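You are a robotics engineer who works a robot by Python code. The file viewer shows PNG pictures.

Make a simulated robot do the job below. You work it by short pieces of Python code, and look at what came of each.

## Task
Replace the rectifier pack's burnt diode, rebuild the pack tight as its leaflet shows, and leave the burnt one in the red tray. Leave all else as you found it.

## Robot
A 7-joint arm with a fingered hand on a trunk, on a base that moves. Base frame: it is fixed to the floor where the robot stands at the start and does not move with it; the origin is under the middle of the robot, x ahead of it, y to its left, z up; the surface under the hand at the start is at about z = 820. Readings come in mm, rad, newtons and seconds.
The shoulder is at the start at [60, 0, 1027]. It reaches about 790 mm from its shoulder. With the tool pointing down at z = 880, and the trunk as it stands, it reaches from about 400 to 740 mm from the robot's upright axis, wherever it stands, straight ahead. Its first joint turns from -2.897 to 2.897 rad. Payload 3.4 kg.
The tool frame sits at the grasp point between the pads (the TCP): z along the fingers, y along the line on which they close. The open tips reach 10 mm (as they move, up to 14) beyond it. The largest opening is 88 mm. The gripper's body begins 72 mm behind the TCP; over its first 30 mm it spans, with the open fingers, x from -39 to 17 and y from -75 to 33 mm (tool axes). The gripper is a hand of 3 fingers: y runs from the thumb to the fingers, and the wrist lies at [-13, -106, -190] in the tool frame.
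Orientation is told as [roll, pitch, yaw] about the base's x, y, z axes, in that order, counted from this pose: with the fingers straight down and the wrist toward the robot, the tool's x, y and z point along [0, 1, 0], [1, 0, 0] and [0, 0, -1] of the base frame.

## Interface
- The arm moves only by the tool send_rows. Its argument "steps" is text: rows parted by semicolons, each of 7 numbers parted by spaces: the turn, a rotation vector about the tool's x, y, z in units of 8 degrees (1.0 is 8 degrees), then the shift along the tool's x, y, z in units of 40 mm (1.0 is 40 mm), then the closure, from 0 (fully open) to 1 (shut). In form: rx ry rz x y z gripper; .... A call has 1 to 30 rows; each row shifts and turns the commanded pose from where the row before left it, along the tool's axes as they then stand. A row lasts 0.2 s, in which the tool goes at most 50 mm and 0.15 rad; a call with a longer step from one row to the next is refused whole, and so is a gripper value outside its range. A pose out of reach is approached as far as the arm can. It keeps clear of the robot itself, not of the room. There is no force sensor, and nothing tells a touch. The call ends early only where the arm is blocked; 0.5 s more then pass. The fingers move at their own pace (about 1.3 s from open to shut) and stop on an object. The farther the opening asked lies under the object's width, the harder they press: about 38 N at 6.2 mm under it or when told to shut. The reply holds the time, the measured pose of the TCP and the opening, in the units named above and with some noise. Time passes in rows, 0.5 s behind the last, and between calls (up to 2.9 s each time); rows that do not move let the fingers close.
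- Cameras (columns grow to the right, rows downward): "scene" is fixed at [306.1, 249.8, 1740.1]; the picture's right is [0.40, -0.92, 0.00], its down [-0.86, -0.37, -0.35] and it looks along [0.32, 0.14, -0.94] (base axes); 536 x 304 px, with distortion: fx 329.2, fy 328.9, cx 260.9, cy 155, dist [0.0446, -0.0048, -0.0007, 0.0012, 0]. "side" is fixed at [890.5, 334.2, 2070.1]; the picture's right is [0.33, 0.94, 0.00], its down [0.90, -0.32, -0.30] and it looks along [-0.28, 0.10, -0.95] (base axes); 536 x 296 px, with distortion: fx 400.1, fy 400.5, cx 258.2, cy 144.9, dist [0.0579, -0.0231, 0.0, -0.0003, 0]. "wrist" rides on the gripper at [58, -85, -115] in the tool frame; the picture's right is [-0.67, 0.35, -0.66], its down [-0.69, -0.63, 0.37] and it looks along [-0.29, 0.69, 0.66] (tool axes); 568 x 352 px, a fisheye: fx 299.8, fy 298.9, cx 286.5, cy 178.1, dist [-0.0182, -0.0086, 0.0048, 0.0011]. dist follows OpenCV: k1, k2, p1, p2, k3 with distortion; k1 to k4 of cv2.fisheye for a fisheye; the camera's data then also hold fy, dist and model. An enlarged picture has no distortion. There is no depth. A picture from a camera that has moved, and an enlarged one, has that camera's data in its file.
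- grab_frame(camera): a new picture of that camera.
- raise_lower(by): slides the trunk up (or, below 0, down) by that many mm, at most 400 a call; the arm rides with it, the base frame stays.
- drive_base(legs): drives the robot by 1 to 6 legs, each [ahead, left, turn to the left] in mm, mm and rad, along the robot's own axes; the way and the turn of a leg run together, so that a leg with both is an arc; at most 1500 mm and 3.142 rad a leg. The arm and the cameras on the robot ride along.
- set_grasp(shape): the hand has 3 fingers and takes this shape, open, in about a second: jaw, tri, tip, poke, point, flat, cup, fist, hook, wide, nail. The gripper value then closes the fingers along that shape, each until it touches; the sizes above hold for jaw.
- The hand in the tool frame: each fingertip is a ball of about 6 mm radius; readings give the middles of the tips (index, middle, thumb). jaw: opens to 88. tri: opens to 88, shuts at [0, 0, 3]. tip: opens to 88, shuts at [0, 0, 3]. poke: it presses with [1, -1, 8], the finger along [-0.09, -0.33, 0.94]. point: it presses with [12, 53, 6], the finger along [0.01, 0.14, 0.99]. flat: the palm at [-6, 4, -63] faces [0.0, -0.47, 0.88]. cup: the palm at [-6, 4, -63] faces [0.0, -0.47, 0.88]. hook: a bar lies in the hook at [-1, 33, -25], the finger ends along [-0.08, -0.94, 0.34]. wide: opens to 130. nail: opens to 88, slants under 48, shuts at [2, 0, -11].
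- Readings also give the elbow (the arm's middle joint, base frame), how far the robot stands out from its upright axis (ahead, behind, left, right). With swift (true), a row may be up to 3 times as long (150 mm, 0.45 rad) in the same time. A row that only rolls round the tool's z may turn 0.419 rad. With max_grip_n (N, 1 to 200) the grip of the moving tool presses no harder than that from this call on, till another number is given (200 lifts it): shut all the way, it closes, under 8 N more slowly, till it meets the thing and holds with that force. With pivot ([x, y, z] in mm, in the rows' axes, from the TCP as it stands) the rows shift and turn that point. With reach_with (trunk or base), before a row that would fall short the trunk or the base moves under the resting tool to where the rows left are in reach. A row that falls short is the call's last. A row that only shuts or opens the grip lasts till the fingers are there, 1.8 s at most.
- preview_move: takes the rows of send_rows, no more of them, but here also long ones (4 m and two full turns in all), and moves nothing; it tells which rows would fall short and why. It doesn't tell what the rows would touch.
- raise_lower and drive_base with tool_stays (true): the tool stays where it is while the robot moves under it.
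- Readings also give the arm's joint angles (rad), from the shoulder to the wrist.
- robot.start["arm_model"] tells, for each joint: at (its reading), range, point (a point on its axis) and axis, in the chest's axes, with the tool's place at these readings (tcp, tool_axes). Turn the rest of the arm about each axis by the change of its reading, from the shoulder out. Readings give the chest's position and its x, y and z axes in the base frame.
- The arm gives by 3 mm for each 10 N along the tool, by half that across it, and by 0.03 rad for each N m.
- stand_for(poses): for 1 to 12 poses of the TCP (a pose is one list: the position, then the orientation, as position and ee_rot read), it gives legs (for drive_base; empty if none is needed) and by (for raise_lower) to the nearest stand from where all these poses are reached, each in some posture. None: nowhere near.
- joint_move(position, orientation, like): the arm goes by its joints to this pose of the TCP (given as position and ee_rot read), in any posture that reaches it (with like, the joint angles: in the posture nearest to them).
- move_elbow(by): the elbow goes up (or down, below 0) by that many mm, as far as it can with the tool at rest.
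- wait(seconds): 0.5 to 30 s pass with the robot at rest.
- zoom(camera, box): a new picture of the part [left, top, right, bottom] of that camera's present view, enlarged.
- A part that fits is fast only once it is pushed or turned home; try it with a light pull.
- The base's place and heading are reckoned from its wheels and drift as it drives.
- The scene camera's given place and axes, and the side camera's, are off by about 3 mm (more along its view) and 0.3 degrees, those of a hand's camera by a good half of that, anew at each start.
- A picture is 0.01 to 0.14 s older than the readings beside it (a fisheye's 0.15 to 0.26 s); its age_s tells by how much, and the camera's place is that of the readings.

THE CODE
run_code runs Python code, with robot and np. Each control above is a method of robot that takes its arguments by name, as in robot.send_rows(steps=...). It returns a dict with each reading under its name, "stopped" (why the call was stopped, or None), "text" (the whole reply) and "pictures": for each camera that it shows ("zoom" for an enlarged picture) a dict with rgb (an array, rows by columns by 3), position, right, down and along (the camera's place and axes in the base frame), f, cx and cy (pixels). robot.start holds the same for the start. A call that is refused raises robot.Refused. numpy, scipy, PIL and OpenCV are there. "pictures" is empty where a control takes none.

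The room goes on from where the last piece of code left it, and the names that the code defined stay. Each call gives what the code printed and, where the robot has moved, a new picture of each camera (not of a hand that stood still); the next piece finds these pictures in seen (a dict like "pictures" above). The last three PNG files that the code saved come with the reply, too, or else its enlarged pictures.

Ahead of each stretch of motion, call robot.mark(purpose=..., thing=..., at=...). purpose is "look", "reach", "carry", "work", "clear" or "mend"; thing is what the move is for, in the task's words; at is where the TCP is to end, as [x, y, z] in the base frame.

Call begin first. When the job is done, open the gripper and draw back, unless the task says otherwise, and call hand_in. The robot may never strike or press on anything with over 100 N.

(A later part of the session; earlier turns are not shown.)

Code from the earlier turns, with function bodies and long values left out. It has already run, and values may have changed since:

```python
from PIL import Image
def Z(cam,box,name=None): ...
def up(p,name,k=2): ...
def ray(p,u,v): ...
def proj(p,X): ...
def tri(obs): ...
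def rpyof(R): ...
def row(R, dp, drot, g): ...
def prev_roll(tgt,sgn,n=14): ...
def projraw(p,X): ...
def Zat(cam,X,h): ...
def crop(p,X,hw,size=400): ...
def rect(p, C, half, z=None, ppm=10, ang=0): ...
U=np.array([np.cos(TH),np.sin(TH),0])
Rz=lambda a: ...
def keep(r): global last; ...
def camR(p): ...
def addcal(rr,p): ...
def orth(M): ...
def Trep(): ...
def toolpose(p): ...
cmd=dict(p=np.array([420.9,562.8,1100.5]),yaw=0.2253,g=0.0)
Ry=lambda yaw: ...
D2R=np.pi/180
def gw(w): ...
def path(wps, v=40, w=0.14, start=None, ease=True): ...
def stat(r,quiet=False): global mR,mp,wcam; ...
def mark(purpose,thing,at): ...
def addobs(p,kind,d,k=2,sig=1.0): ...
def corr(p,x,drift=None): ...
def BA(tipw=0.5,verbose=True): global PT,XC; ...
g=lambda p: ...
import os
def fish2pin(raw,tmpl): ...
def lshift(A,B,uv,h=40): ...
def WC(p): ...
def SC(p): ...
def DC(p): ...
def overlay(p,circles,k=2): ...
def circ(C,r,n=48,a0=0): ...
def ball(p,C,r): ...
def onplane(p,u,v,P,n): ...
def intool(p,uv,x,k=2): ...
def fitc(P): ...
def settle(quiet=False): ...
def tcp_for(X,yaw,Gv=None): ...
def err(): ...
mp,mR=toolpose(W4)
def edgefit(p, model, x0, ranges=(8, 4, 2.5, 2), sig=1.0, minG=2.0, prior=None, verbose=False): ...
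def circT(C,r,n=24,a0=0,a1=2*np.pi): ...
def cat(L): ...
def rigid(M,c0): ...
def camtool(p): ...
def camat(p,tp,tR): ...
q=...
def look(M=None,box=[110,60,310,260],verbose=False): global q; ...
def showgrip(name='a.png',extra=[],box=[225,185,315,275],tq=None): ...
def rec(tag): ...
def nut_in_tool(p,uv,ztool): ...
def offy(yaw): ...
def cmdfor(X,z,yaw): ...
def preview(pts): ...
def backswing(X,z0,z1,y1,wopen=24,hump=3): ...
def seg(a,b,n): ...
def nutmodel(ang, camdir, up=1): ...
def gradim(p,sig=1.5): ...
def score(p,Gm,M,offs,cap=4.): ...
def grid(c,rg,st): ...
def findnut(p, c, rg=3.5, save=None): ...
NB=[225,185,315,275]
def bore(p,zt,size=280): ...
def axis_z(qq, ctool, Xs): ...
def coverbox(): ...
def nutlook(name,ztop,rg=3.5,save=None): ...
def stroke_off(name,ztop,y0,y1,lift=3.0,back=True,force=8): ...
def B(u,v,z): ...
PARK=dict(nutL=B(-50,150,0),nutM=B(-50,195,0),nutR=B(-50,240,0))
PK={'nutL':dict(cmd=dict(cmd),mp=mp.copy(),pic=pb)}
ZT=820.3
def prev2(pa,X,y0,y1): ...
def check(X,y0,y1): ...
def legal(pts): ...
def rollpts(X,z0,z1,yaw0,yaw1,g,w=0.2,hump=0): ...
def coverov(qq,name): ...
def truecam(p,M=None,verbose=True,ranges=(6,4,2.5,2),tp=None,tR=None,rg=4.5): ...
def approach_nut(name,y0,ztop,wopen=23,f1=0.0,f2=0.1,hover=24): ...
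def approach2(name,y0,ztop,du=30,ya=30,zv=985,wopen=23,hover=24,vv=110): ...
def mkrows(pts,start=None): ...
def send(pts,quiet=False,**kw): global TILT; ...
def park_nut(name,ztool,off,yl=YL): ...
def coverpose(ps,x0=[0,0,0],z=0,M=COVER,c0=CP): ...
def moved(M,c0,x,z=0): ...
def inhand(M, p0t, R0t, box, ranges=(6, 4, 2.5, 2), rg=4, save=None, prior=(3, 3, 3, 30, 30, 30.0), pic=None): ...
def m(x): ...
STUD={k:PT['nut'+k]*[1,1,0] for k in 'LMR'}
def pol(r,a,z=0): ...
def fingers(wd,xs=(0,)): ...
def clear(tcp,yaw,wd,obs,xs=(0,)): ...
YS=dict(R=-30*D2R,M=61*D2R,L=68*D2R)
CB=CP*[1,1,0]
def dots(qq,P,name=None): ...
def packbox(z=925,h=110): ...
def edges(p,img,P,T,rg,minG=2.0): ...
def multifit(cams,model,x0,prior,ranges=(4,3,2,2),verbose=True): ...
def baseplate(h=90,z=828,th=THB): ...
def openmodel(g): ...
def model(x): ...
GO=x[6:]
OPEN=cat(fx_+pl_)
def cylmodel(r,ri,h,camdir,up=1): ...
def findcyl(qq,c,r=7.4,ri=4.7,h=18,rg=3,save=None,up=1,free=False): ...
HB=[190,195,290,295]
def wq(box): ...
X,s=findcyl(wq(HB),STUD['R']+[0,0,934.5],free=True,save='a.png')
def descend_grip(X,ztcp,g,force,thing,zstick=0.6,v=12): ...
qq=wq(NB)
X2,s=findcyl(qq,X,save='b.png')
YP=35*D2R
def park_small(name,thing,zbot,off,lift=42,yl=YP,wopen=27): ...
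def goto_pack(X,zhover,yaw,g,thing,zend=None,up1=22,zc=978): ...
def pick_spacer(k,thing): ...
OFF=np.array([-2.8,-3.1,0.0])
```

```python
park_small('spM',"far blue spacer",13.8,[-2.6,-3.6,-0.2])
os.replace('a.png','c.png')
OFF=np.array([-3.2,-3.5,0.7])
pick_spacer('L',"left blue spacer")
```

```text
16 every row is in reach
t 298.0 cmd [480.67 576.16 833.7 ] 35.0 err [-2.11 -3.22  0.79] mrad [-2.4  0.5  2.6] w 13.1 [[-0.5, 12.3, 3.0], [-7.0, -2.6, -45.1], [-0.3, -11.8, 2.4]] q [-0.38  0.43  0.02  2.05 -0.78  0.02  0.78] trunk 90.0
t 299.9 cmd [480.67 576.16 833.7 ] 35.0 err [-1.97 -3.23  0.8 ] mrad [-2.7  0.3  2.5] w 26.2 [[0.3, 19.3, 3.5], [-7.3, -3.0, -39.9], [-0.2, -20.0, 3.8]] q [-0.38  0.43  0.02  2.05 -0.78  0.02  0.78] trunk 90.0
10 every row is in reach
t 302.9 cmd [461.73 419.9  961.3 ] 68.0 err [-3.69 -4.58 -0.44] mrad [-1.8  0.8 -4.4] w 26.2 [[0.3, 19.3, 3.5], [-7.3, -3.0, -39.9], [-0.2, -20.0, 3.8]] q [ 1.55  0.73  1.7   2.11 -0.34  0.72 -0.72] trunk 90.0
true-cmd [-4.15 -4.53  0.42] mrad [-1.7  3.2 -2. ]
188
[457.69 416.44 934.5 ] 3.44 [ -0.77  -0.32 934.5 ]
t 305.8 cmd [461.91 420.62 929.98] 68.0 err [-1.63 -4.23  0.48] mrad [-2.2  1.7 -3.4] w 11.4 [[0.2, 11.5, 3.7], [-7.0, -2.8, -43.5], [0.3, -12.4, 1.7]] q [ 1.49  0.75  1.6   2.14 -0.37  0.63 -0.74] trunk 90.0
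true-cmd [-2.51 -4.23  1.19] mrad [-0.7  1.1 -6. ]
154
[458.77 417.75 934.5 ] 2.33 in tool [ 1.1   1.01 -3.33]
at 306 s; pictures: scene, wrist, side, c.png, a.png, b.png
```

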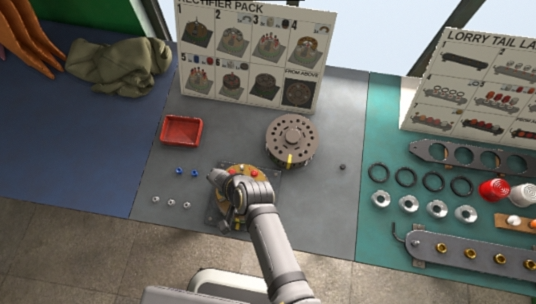

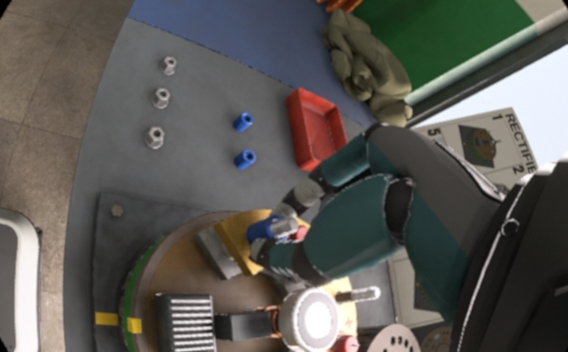

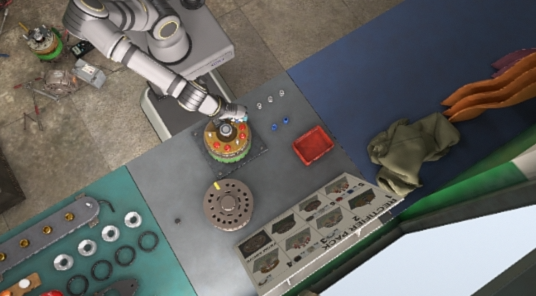

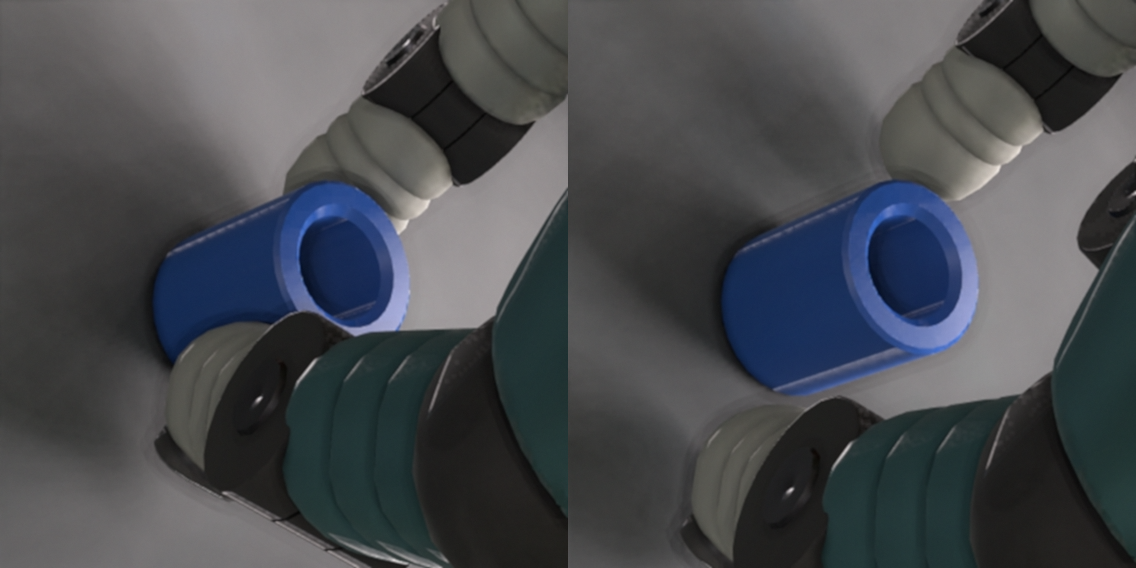

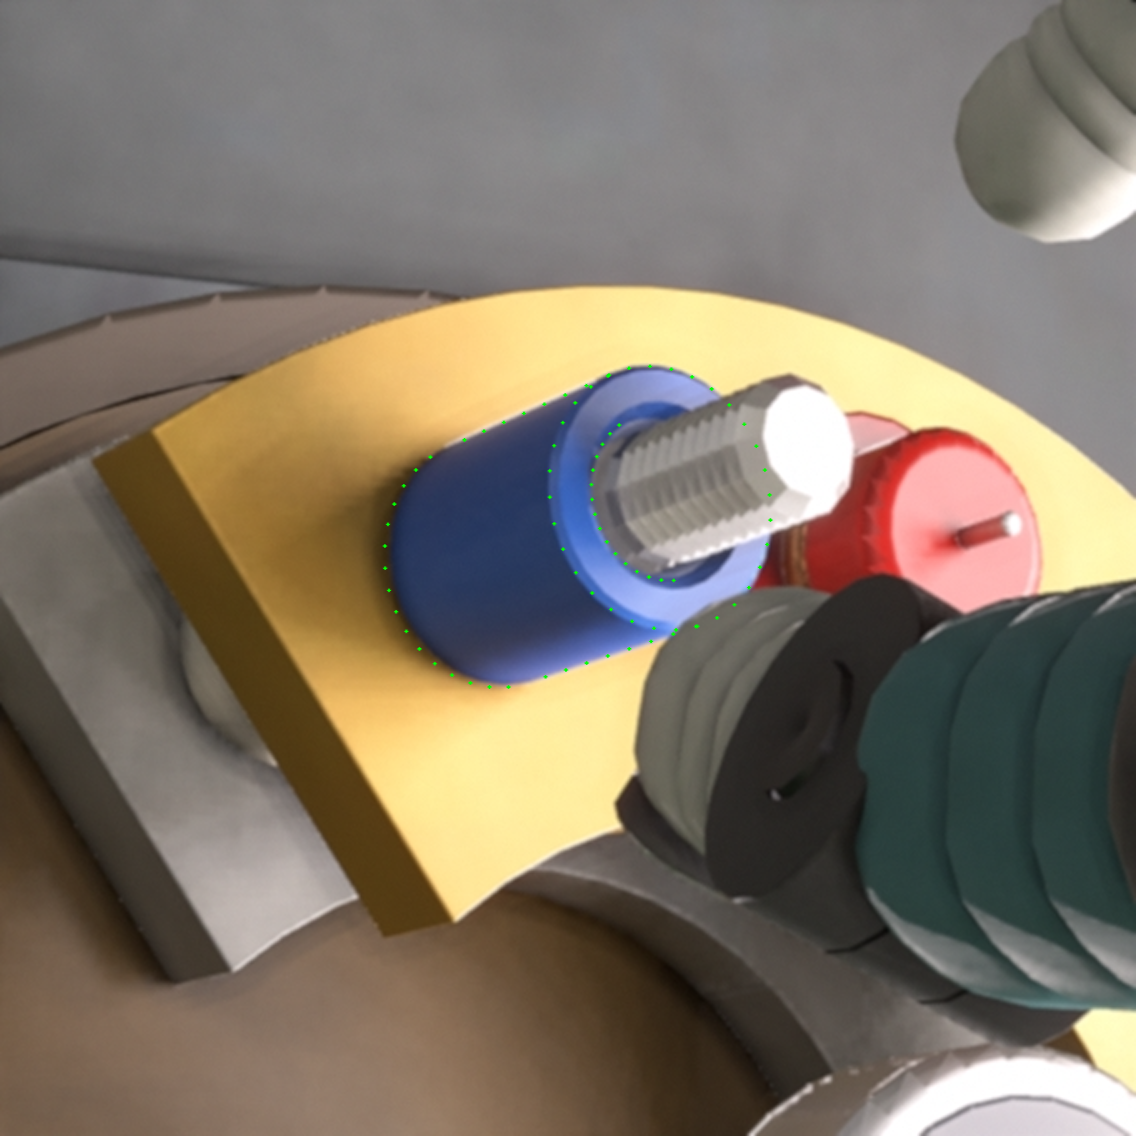

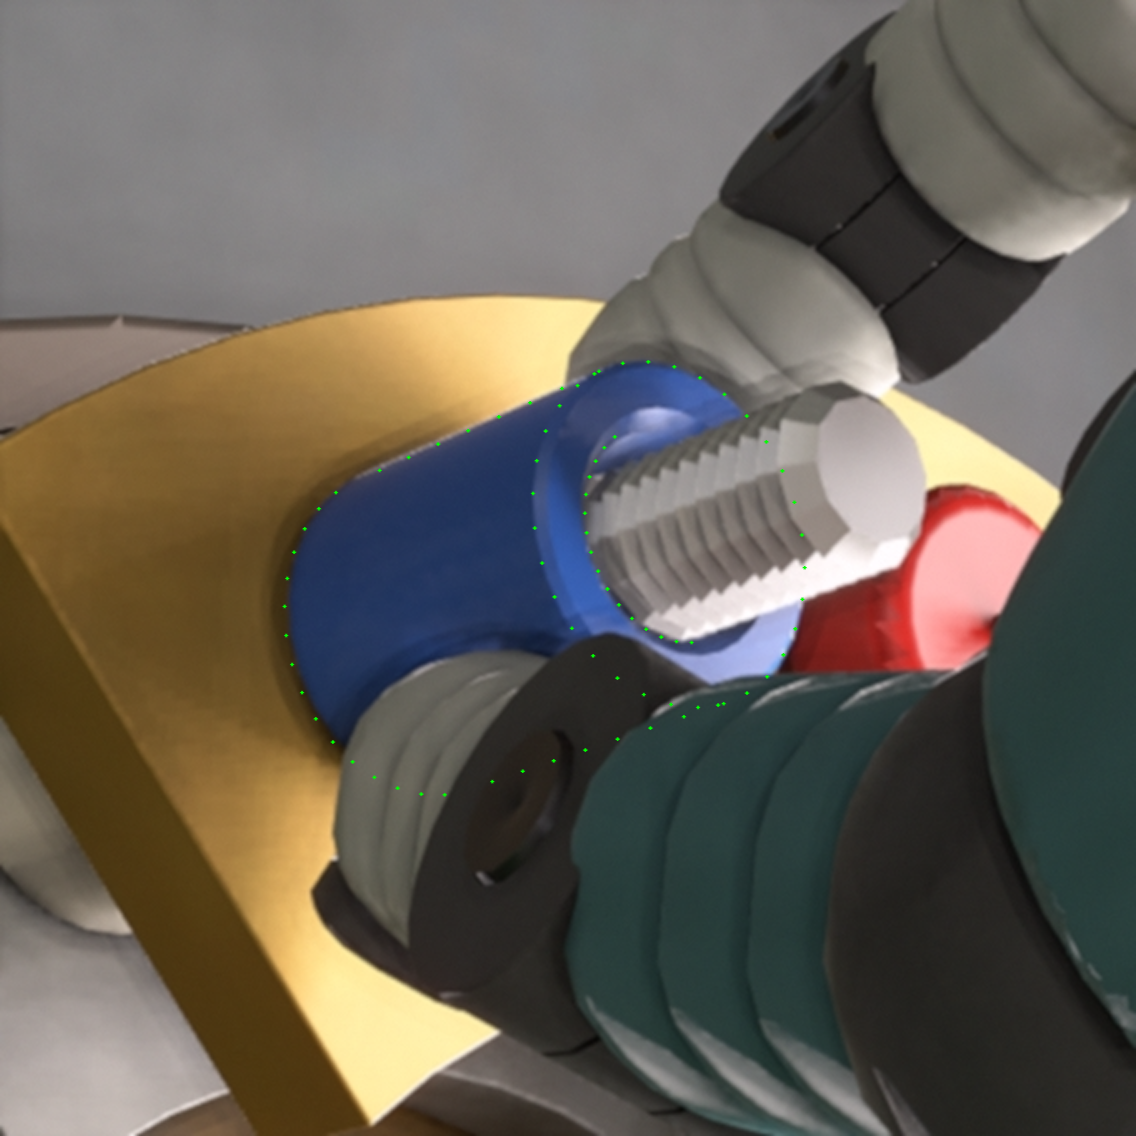

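```python
qL=q;qLpic=qq if False else wq(HB)
park_small('spL',"left blue spacer",14.6,[-2.3,-3.4,0.3])
pS=SC(Z('scene',[211,160,273,214]));pD=DC(Z('side',[200,108,254,156]))
PL_S,PL_D=pS,pD
up(pS,'b.png');up(pD,'c.png')
```

```text
16 every row is in reach
t 310.6 cmd [470.17 619.79 834.  ] 35.0 err [-3.18 -3.19 -0.06] mrad [ 3.9 -2.  -2.6] w 10.2 [[-0.5, 12.1, 4.5], [-7.0, -2.8, -43.5], [-0.5, -12.1, 3.4]] q [-0.3   0.5   0.23  1.97 -1.36  0.17  1.4 ] trunk 90.0
t 312.6 cmd [470.17 619.79 834.  ] 35.0 err [-2.98 -3.08 -0.27] mrad [ 3.8 -1.9 -2.6] w 26.3 [[0.4, 20.5, 4.5], [-7.3, -2.7, -39.8], [0.0, -19.6, 2.5]] q [-0.3   0.5   0.23  1.97 -1.37  0.17  1.4 ] trunk 90.0
at 313 s; pictures: scene, wrist, side, a.png, b.png, c.png
```

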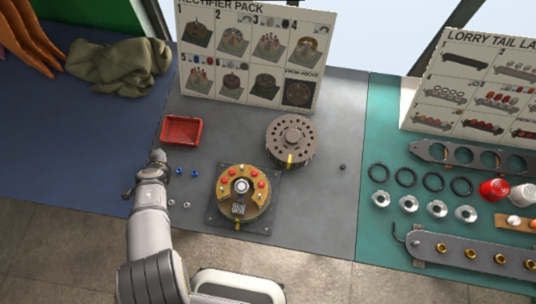

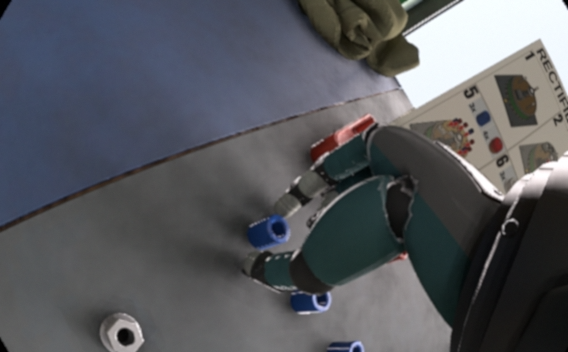

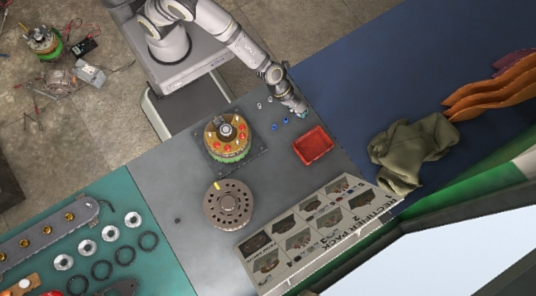

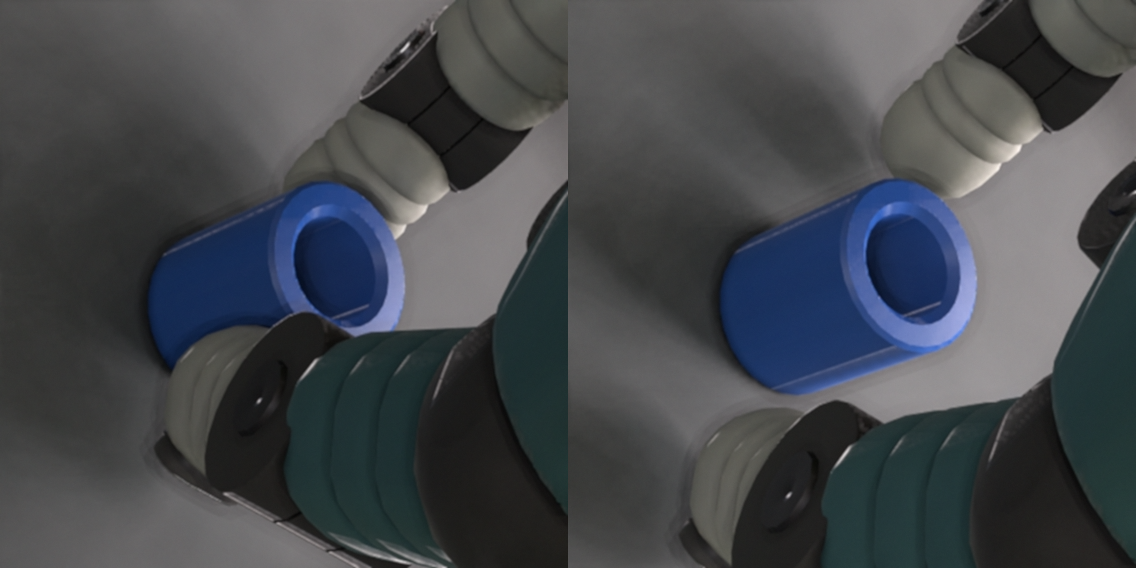

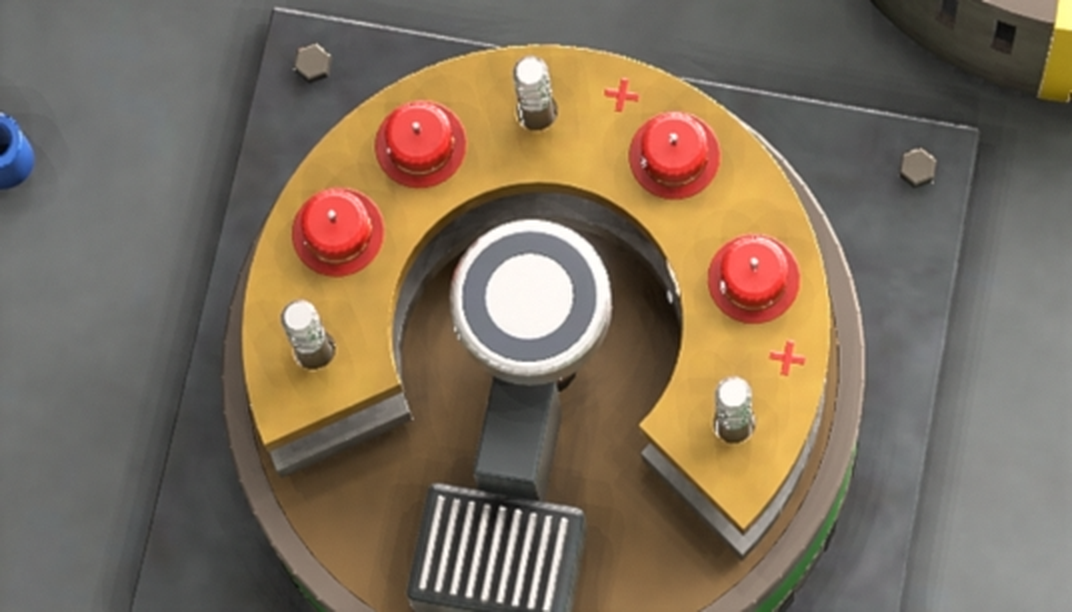

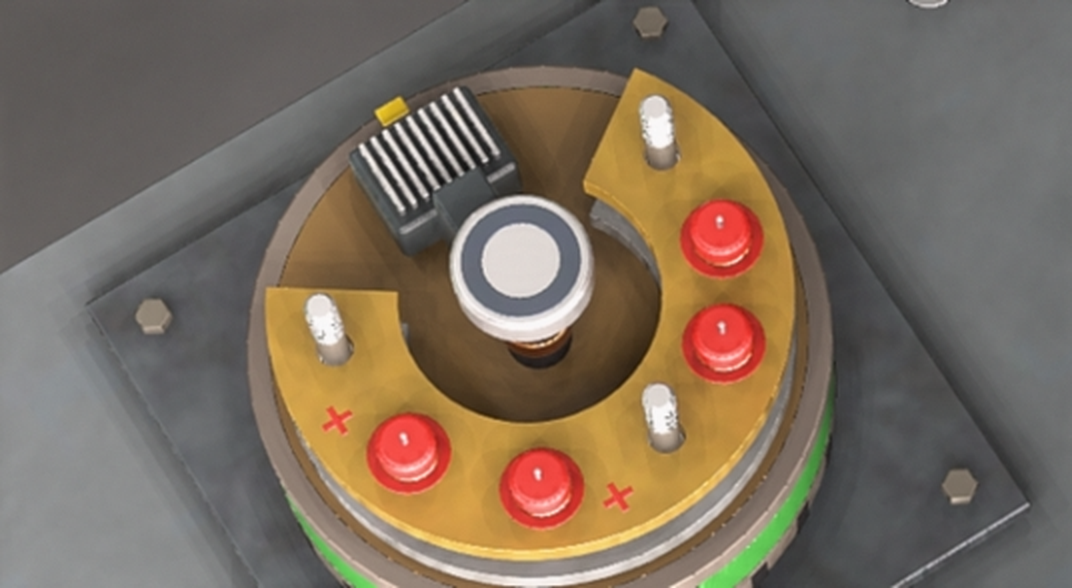

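```python
YW=(13+90)*D2R
OFF=np.array([-3.2,-4.0,0.5])
Xp=CB+21*U
tg=np.array([*Xp[:2],965.])-OFF
p0=cmd['p'].copy();dxy=(tg-p0)*[1,1,0];y0=cmd['yaw']
pa=path([(p0+[0,0,22],None,None,12),(p0*[1,1,0]+0.1*dxy+[0,0,935],y0+12*D2R,None),(p0*[1,1,0]+0.4*dxy+[0,0,985],y0+32*D2R,None),(tg+[0,0,6],YW,None),(tg,None,None,10)],v=40,w=0.145)
print(len(pa),preview(pa))
mark('reach',"upper plate",tg*[1,1,0]+[0,0,903])
send(pa,quiet=True)
r=keep(robot.set_grasp(shape='wide'));cmd['g']=0.0;stat(r);settle()
look(M=OPEN,box=packbox());print(q['ninl'])
showgrip('a.png',box=[130,60,420,350]);
pD=DC(Z('side',[185,90,275,165]));pS=SC(Z('scene',[195,140,290,225]))
tips=[q['tp']+q['tR']@np.array(t) for t in last['fingertips']]
Image.fromarray(np.vstack([overlay(p,[ball(p,t,6) for t in tips]) for p in(pS,pD)])).save('b.png')
```

```text
13 every row is in reach
t 316.7 cmd [506.96 382.33 964.5 ] 103.0 err [-1.16 -3.94  0.04] mrad [ 2.9 -1.1 -2.5] w 127.7 [[5.4, 69.9, -10.9], [-10.6, 69.1, -9.3], [-1.3, -70.4, -12.3]] q [ 1.19  1.15  1.6   1.6  -0.55  1.34 -1.22] trunk 90.0
t 317.2 cmd [506.96 382.33 964.5 ] 103.0 err [-1.14 -3.94  0.03] mrad [ 2.9 -1.1 -2.7] w 129.3 [[4.8, 70.8, -11.8], [-9.0, 71.8, -11.4], [0.5, -71.0, -13.2]] q [ 1.19  1.15  1.6   1.6  -0.55  1.34 -1.22] trunk 90.0
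true-cmd [-1.44 -4.82  0.14] mrad [ 3.6  0.4 -3.2]
294
at 317 s; pictures: scene, wrist, side, a.png, b.png
```

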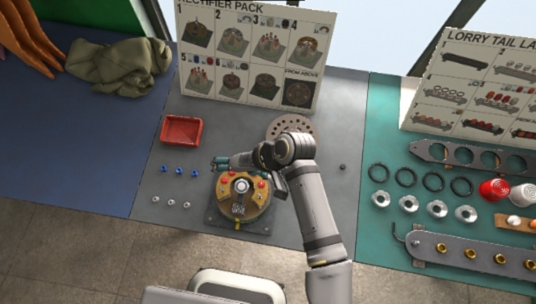

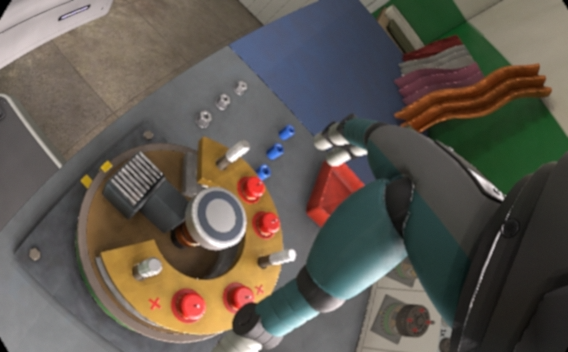

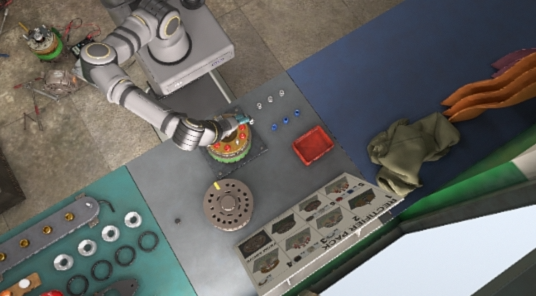

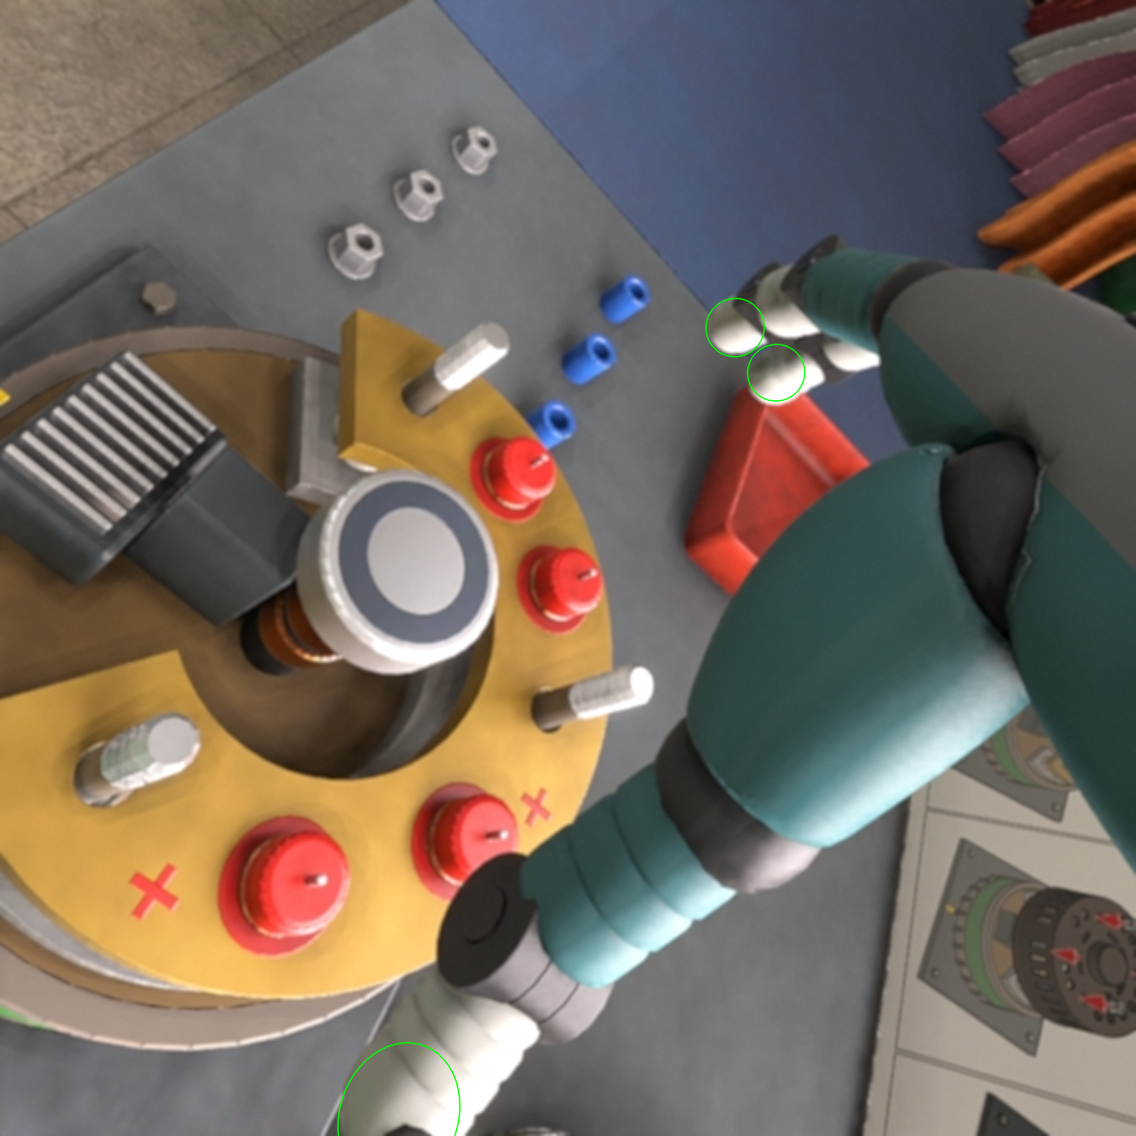

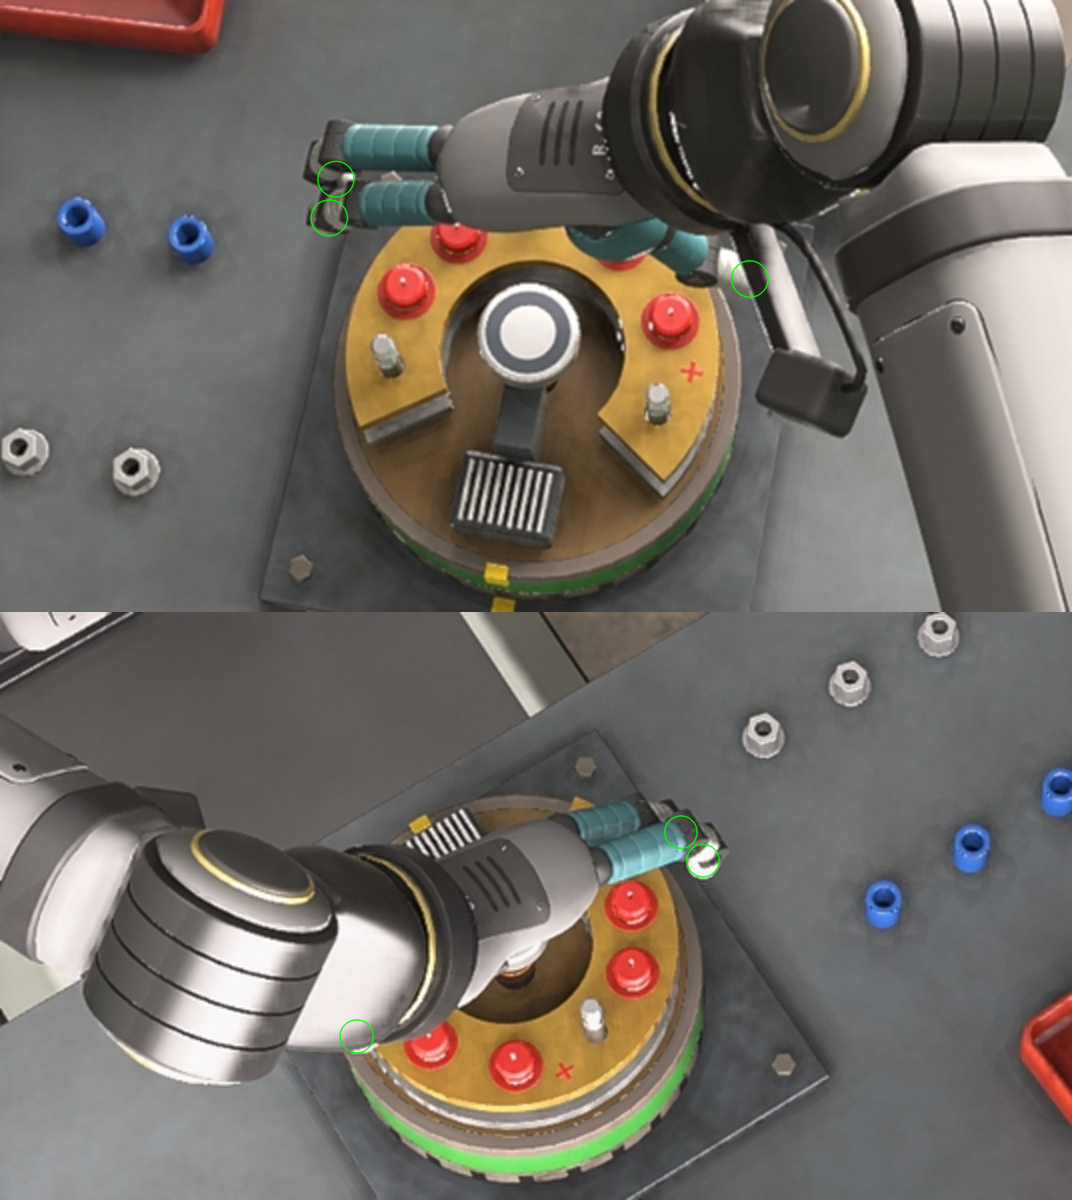

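```python
import inspect
pw=robot.grab_frame(camera='wrist')['pictures']['wrist'];up(pw,'a.png',2)
ps=Zat('scene',CB+[0,0,900],45);up(ps,'b.png',1)
pd=Zat('side',CB+[0,0,900],45);up(pd,'c.png',1)
```

```text
at 317 s; pictures: a.png, b.png, c.png
```

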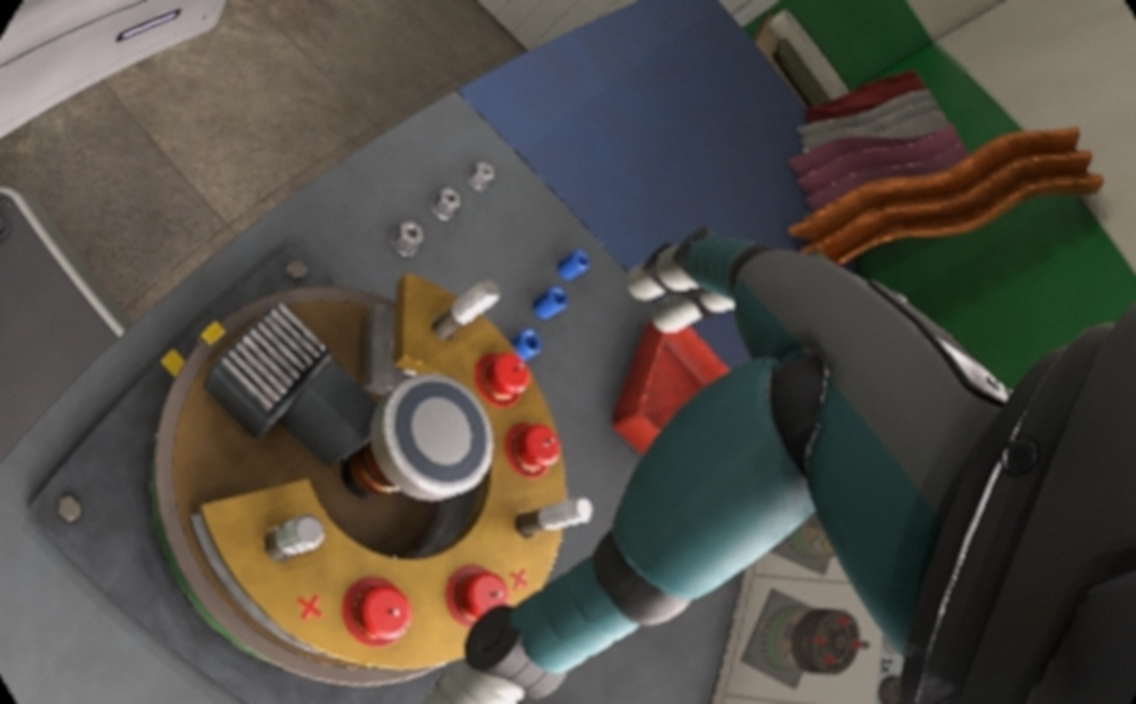

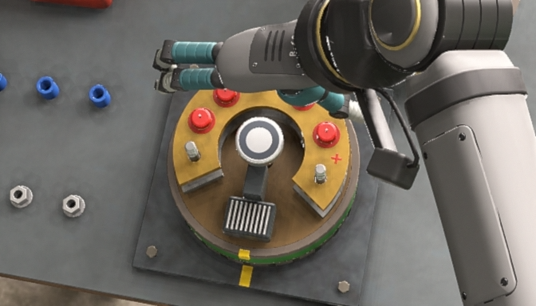

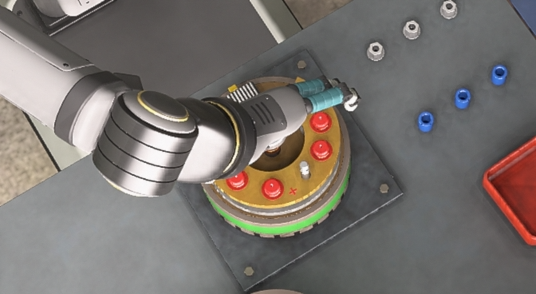

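```python
look(M=OPEN,box=packbox())
tp,tR=q['tp'],q['tR']
pt=Z('wrist',[180,250,320,352]);qt=camtool(pt);up(pt,'a.png',2)
print(pt['rgb'].shape,pt['f'],pt['cx'],pt['cy'])
th=tp+tR@np.array([0.5,-71,-13.2]);print('thumb',th)
ps=SC(Zat('scene',th+[0,0,15],16));im=overlay(ps,[ball(ps,th,6.2)],2);Image.fromarray(im).save('b.png')
fi=tp+tR@np.array([4.8,70.8,-11.8]);fm=tp+tR@np.array([-9,71.8,-11.4])
ps2=SC(Zat('scene',fi+[0,0,15],16));im=overlay(ps2,[ball(ps2,fi,6.2),ball(ps2,fm,6.2)],2);Image.fromarray(im).save('c.png')
```

```text
true-cmd [-1.43 -4.81  0.13] mrad [ 3.6  0.4 -3.1]
(568, 568, 3) 1019.5 437.1 -200.0
thumb [520.8  308.13 977.58]
at 317 s; pictures: a.png, b.png, c.png
```

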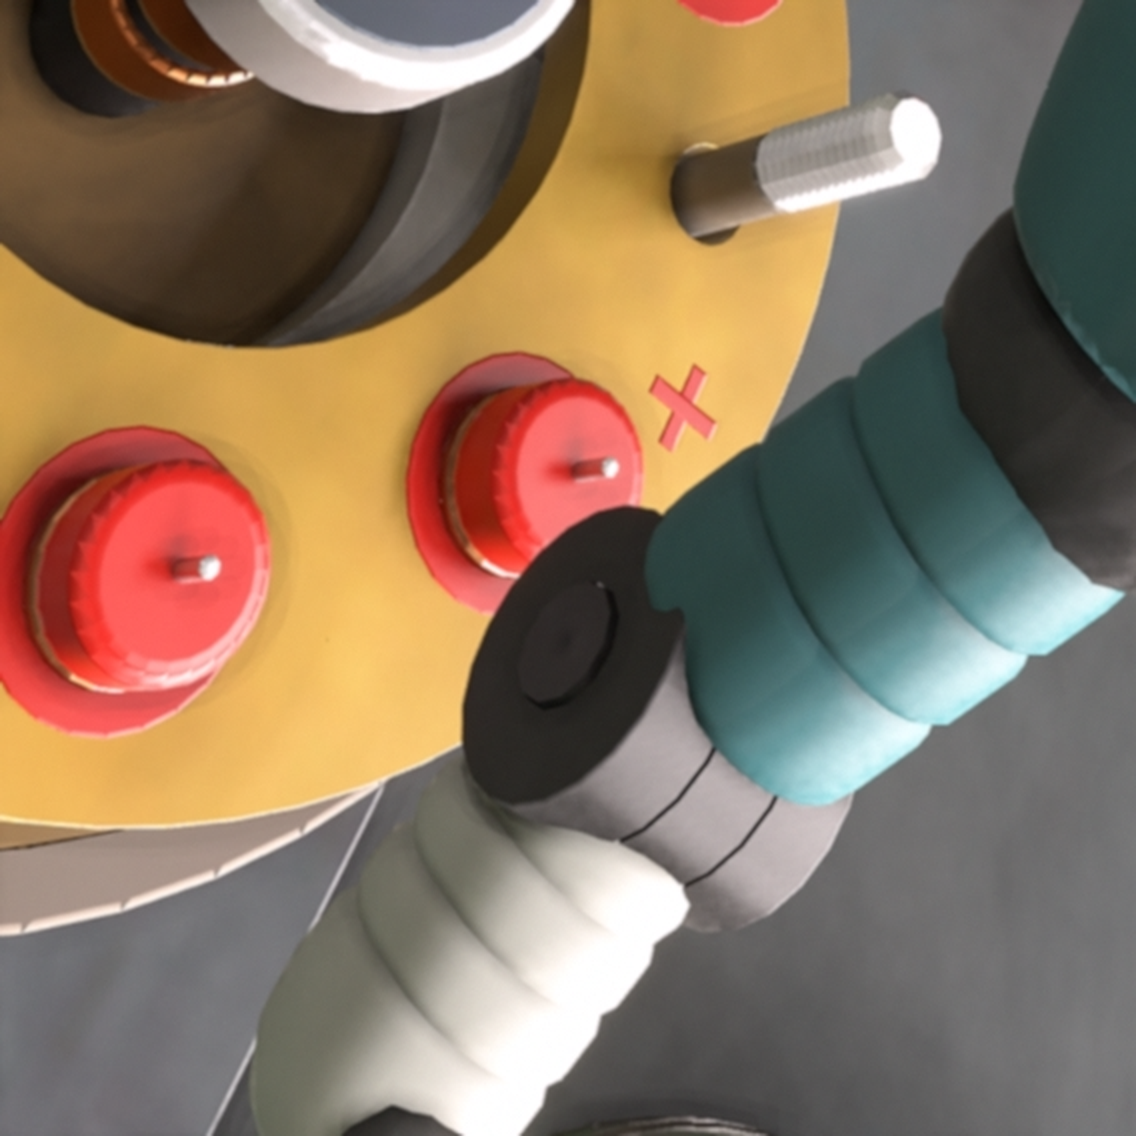

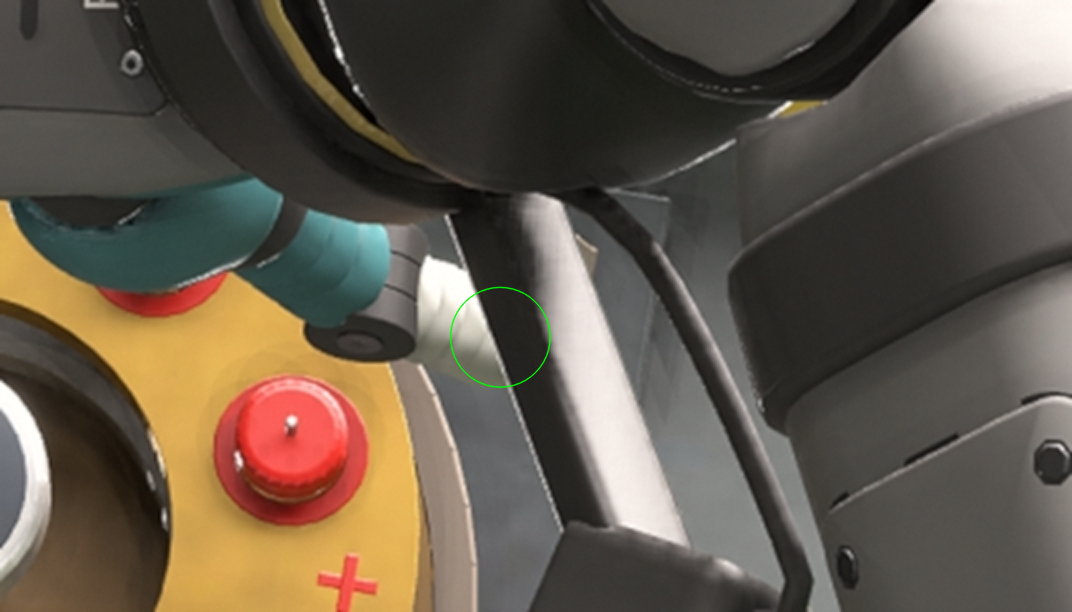

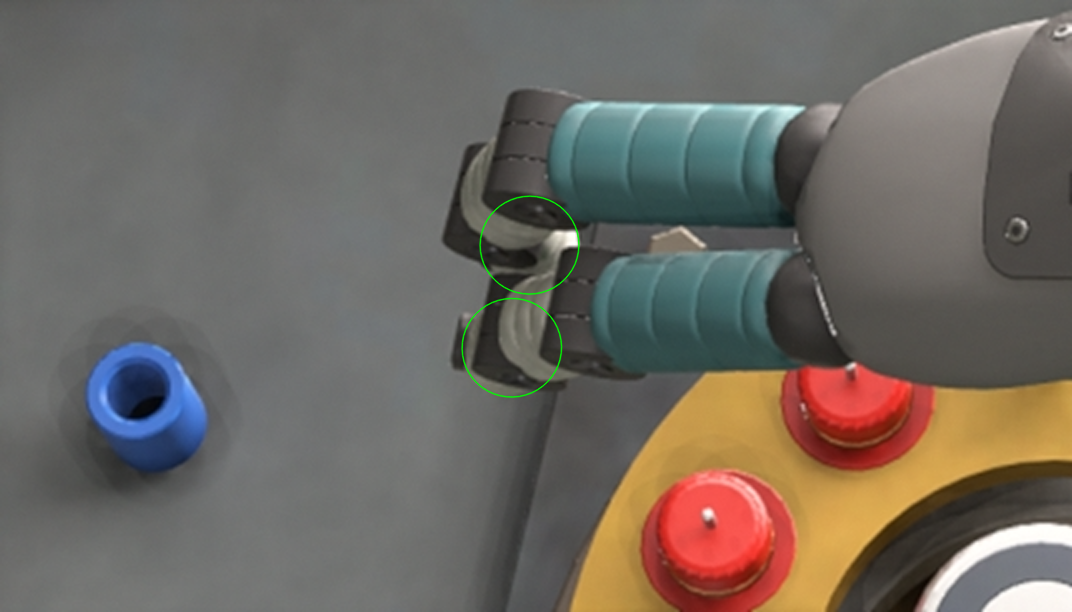

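```python
qw=camat(pt,tp,tR)
X,res=tri([(qw,567/2,643/2),(ps,358/2,343/2)]);print(X,res,tR.T@(X-tp))
o,d=ray(qt,567/2,643/2)
for x in (6,8,10): print(o+d*(x-o[0])/d[0])
# overlay the thumb ball in the wrist zoom
im=overlay(qt,[ball(qt,[0.5,-71,-13.2],6.2)],2);Image.fromarray(im).save('a.png');print(proj(qt,[0.5,-71,-13.2])*2)
pf=Z('wrist',[295,100,395,180]);qf=camtool(pf);im=overlay(qf,[ball(qf,[4.8,70.8,-11.8],6.2),ball(qf,[-9,71.8,-11.4],6.2)],2);Image.fromarray(im).save('b.png')
pd=DC(Zat('side',fi+[0,0,10],14));im=overlay(pd,[ball(pd,fi,6.2),ball(pd,fm,6.2)],2);Image.fromarray(im).save('c.png')
```

```text
[510.41 322.77 988.17] [0.26 0.26] [  7.38 -54.38 -23.74]
[  6.   -53.84 -21.68]
[  8.   -55.03 -25.21]
[ 10.   -56.22 -28.74]
[ 379.88 1080.46]
at 317 s; pictures: a.png, b.png, c.png
```

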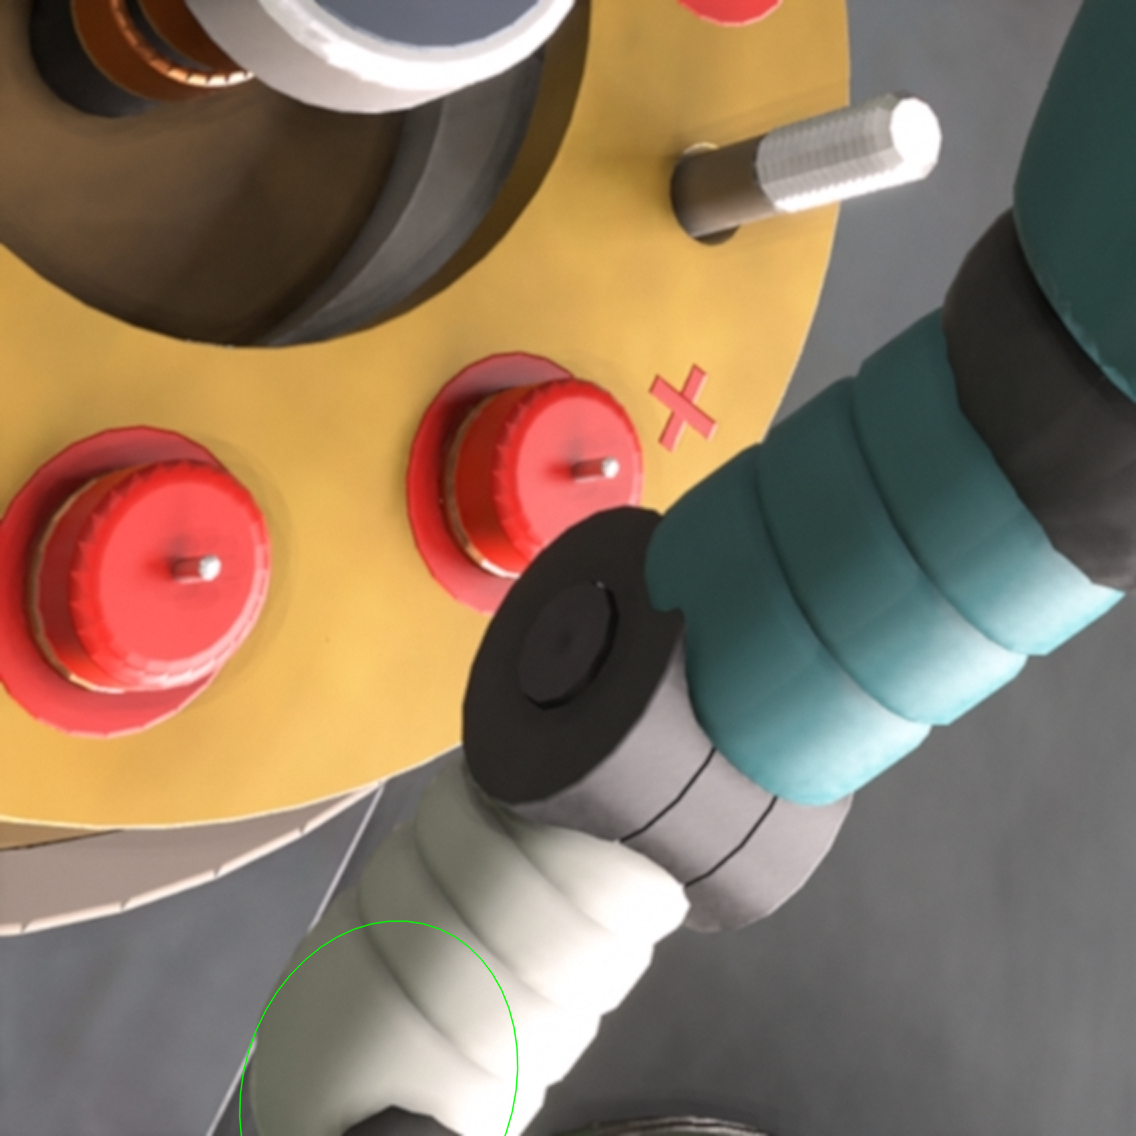

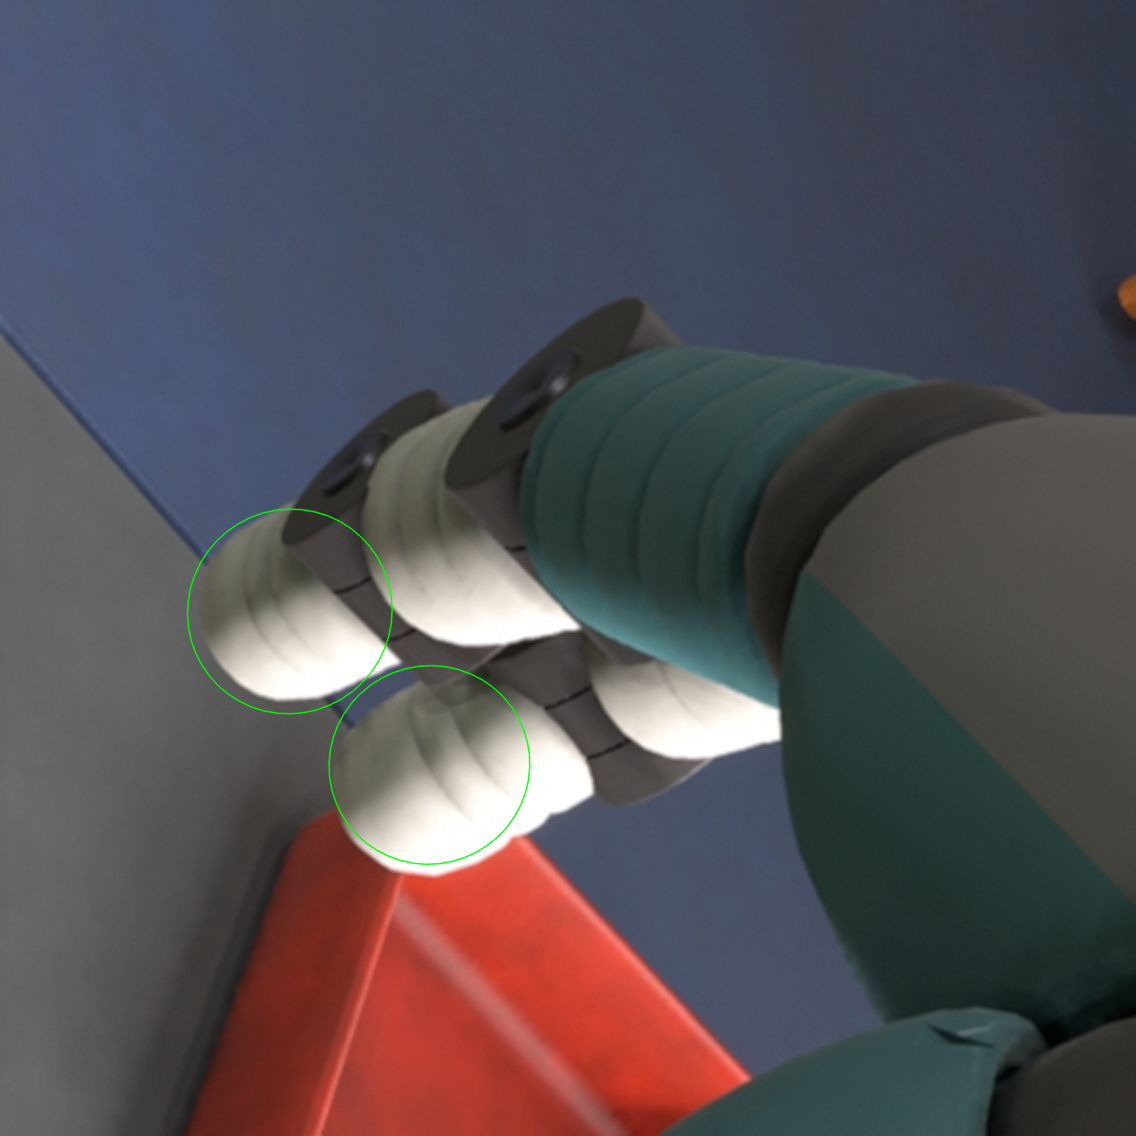

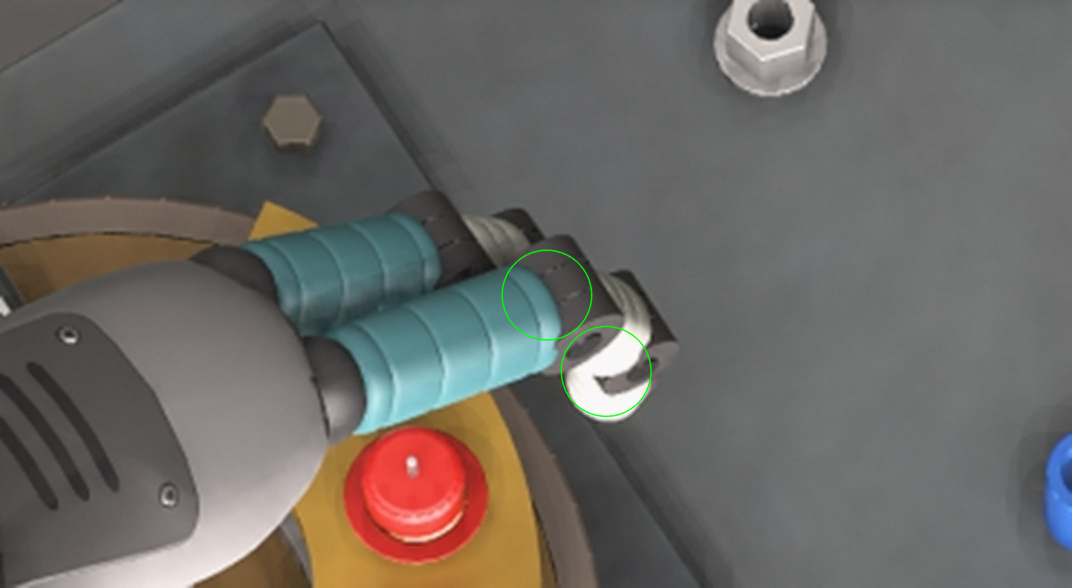

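```python
print(GO)
c=CB+[GO[12],GO[13],0];zp=GO[1]
pz=wq([85,215,215,345])
t=np.linspace(-111.6,-40,30)*D2R
arc=lambda r,z,t:c+np.stack([r*np.cos(t),r*np.sin(t),z+0*t],1)
im=dots(pz,np.vstack([arc(65.9,zp,t),arc(65.9,zp-7,t)]),'a.png')
pz2=wq([170,125,250,205])
e=lambda z:np.array([c+[r*np.cos(137.5*D2R),r*np.sin(137.5*D2R),z] for r in np.linspace(32.8,65.9,10)])
dots(pz2,np.vstack([e(zp),e(zp-7)]),'b.png')
d3=c+[50*np.cos(GO[16]*D2R),50*np.sin(GO[16]*D2R),0];d4=c+[50*np.cos(GO[17]*D2R),50*np.sin(GO[17]*D2R),0]
pz3=wq([165,275,265,335])
dots(pz3,np.vstack([circ(d+[0,0,z],7.5,24) for d in (d3,d4) for z in (zp,zp+8.5)]),'c.png')
```

```text
[941.94 916.45 947.2   65.88  32.84  10.35   9.51  14.66   3.07  91.59
 828.19   0.82   0.37   0.1   88.22  56.29 -14.89 -54.99]
at 317 s; pictures: a.png, b.png, c.png
```

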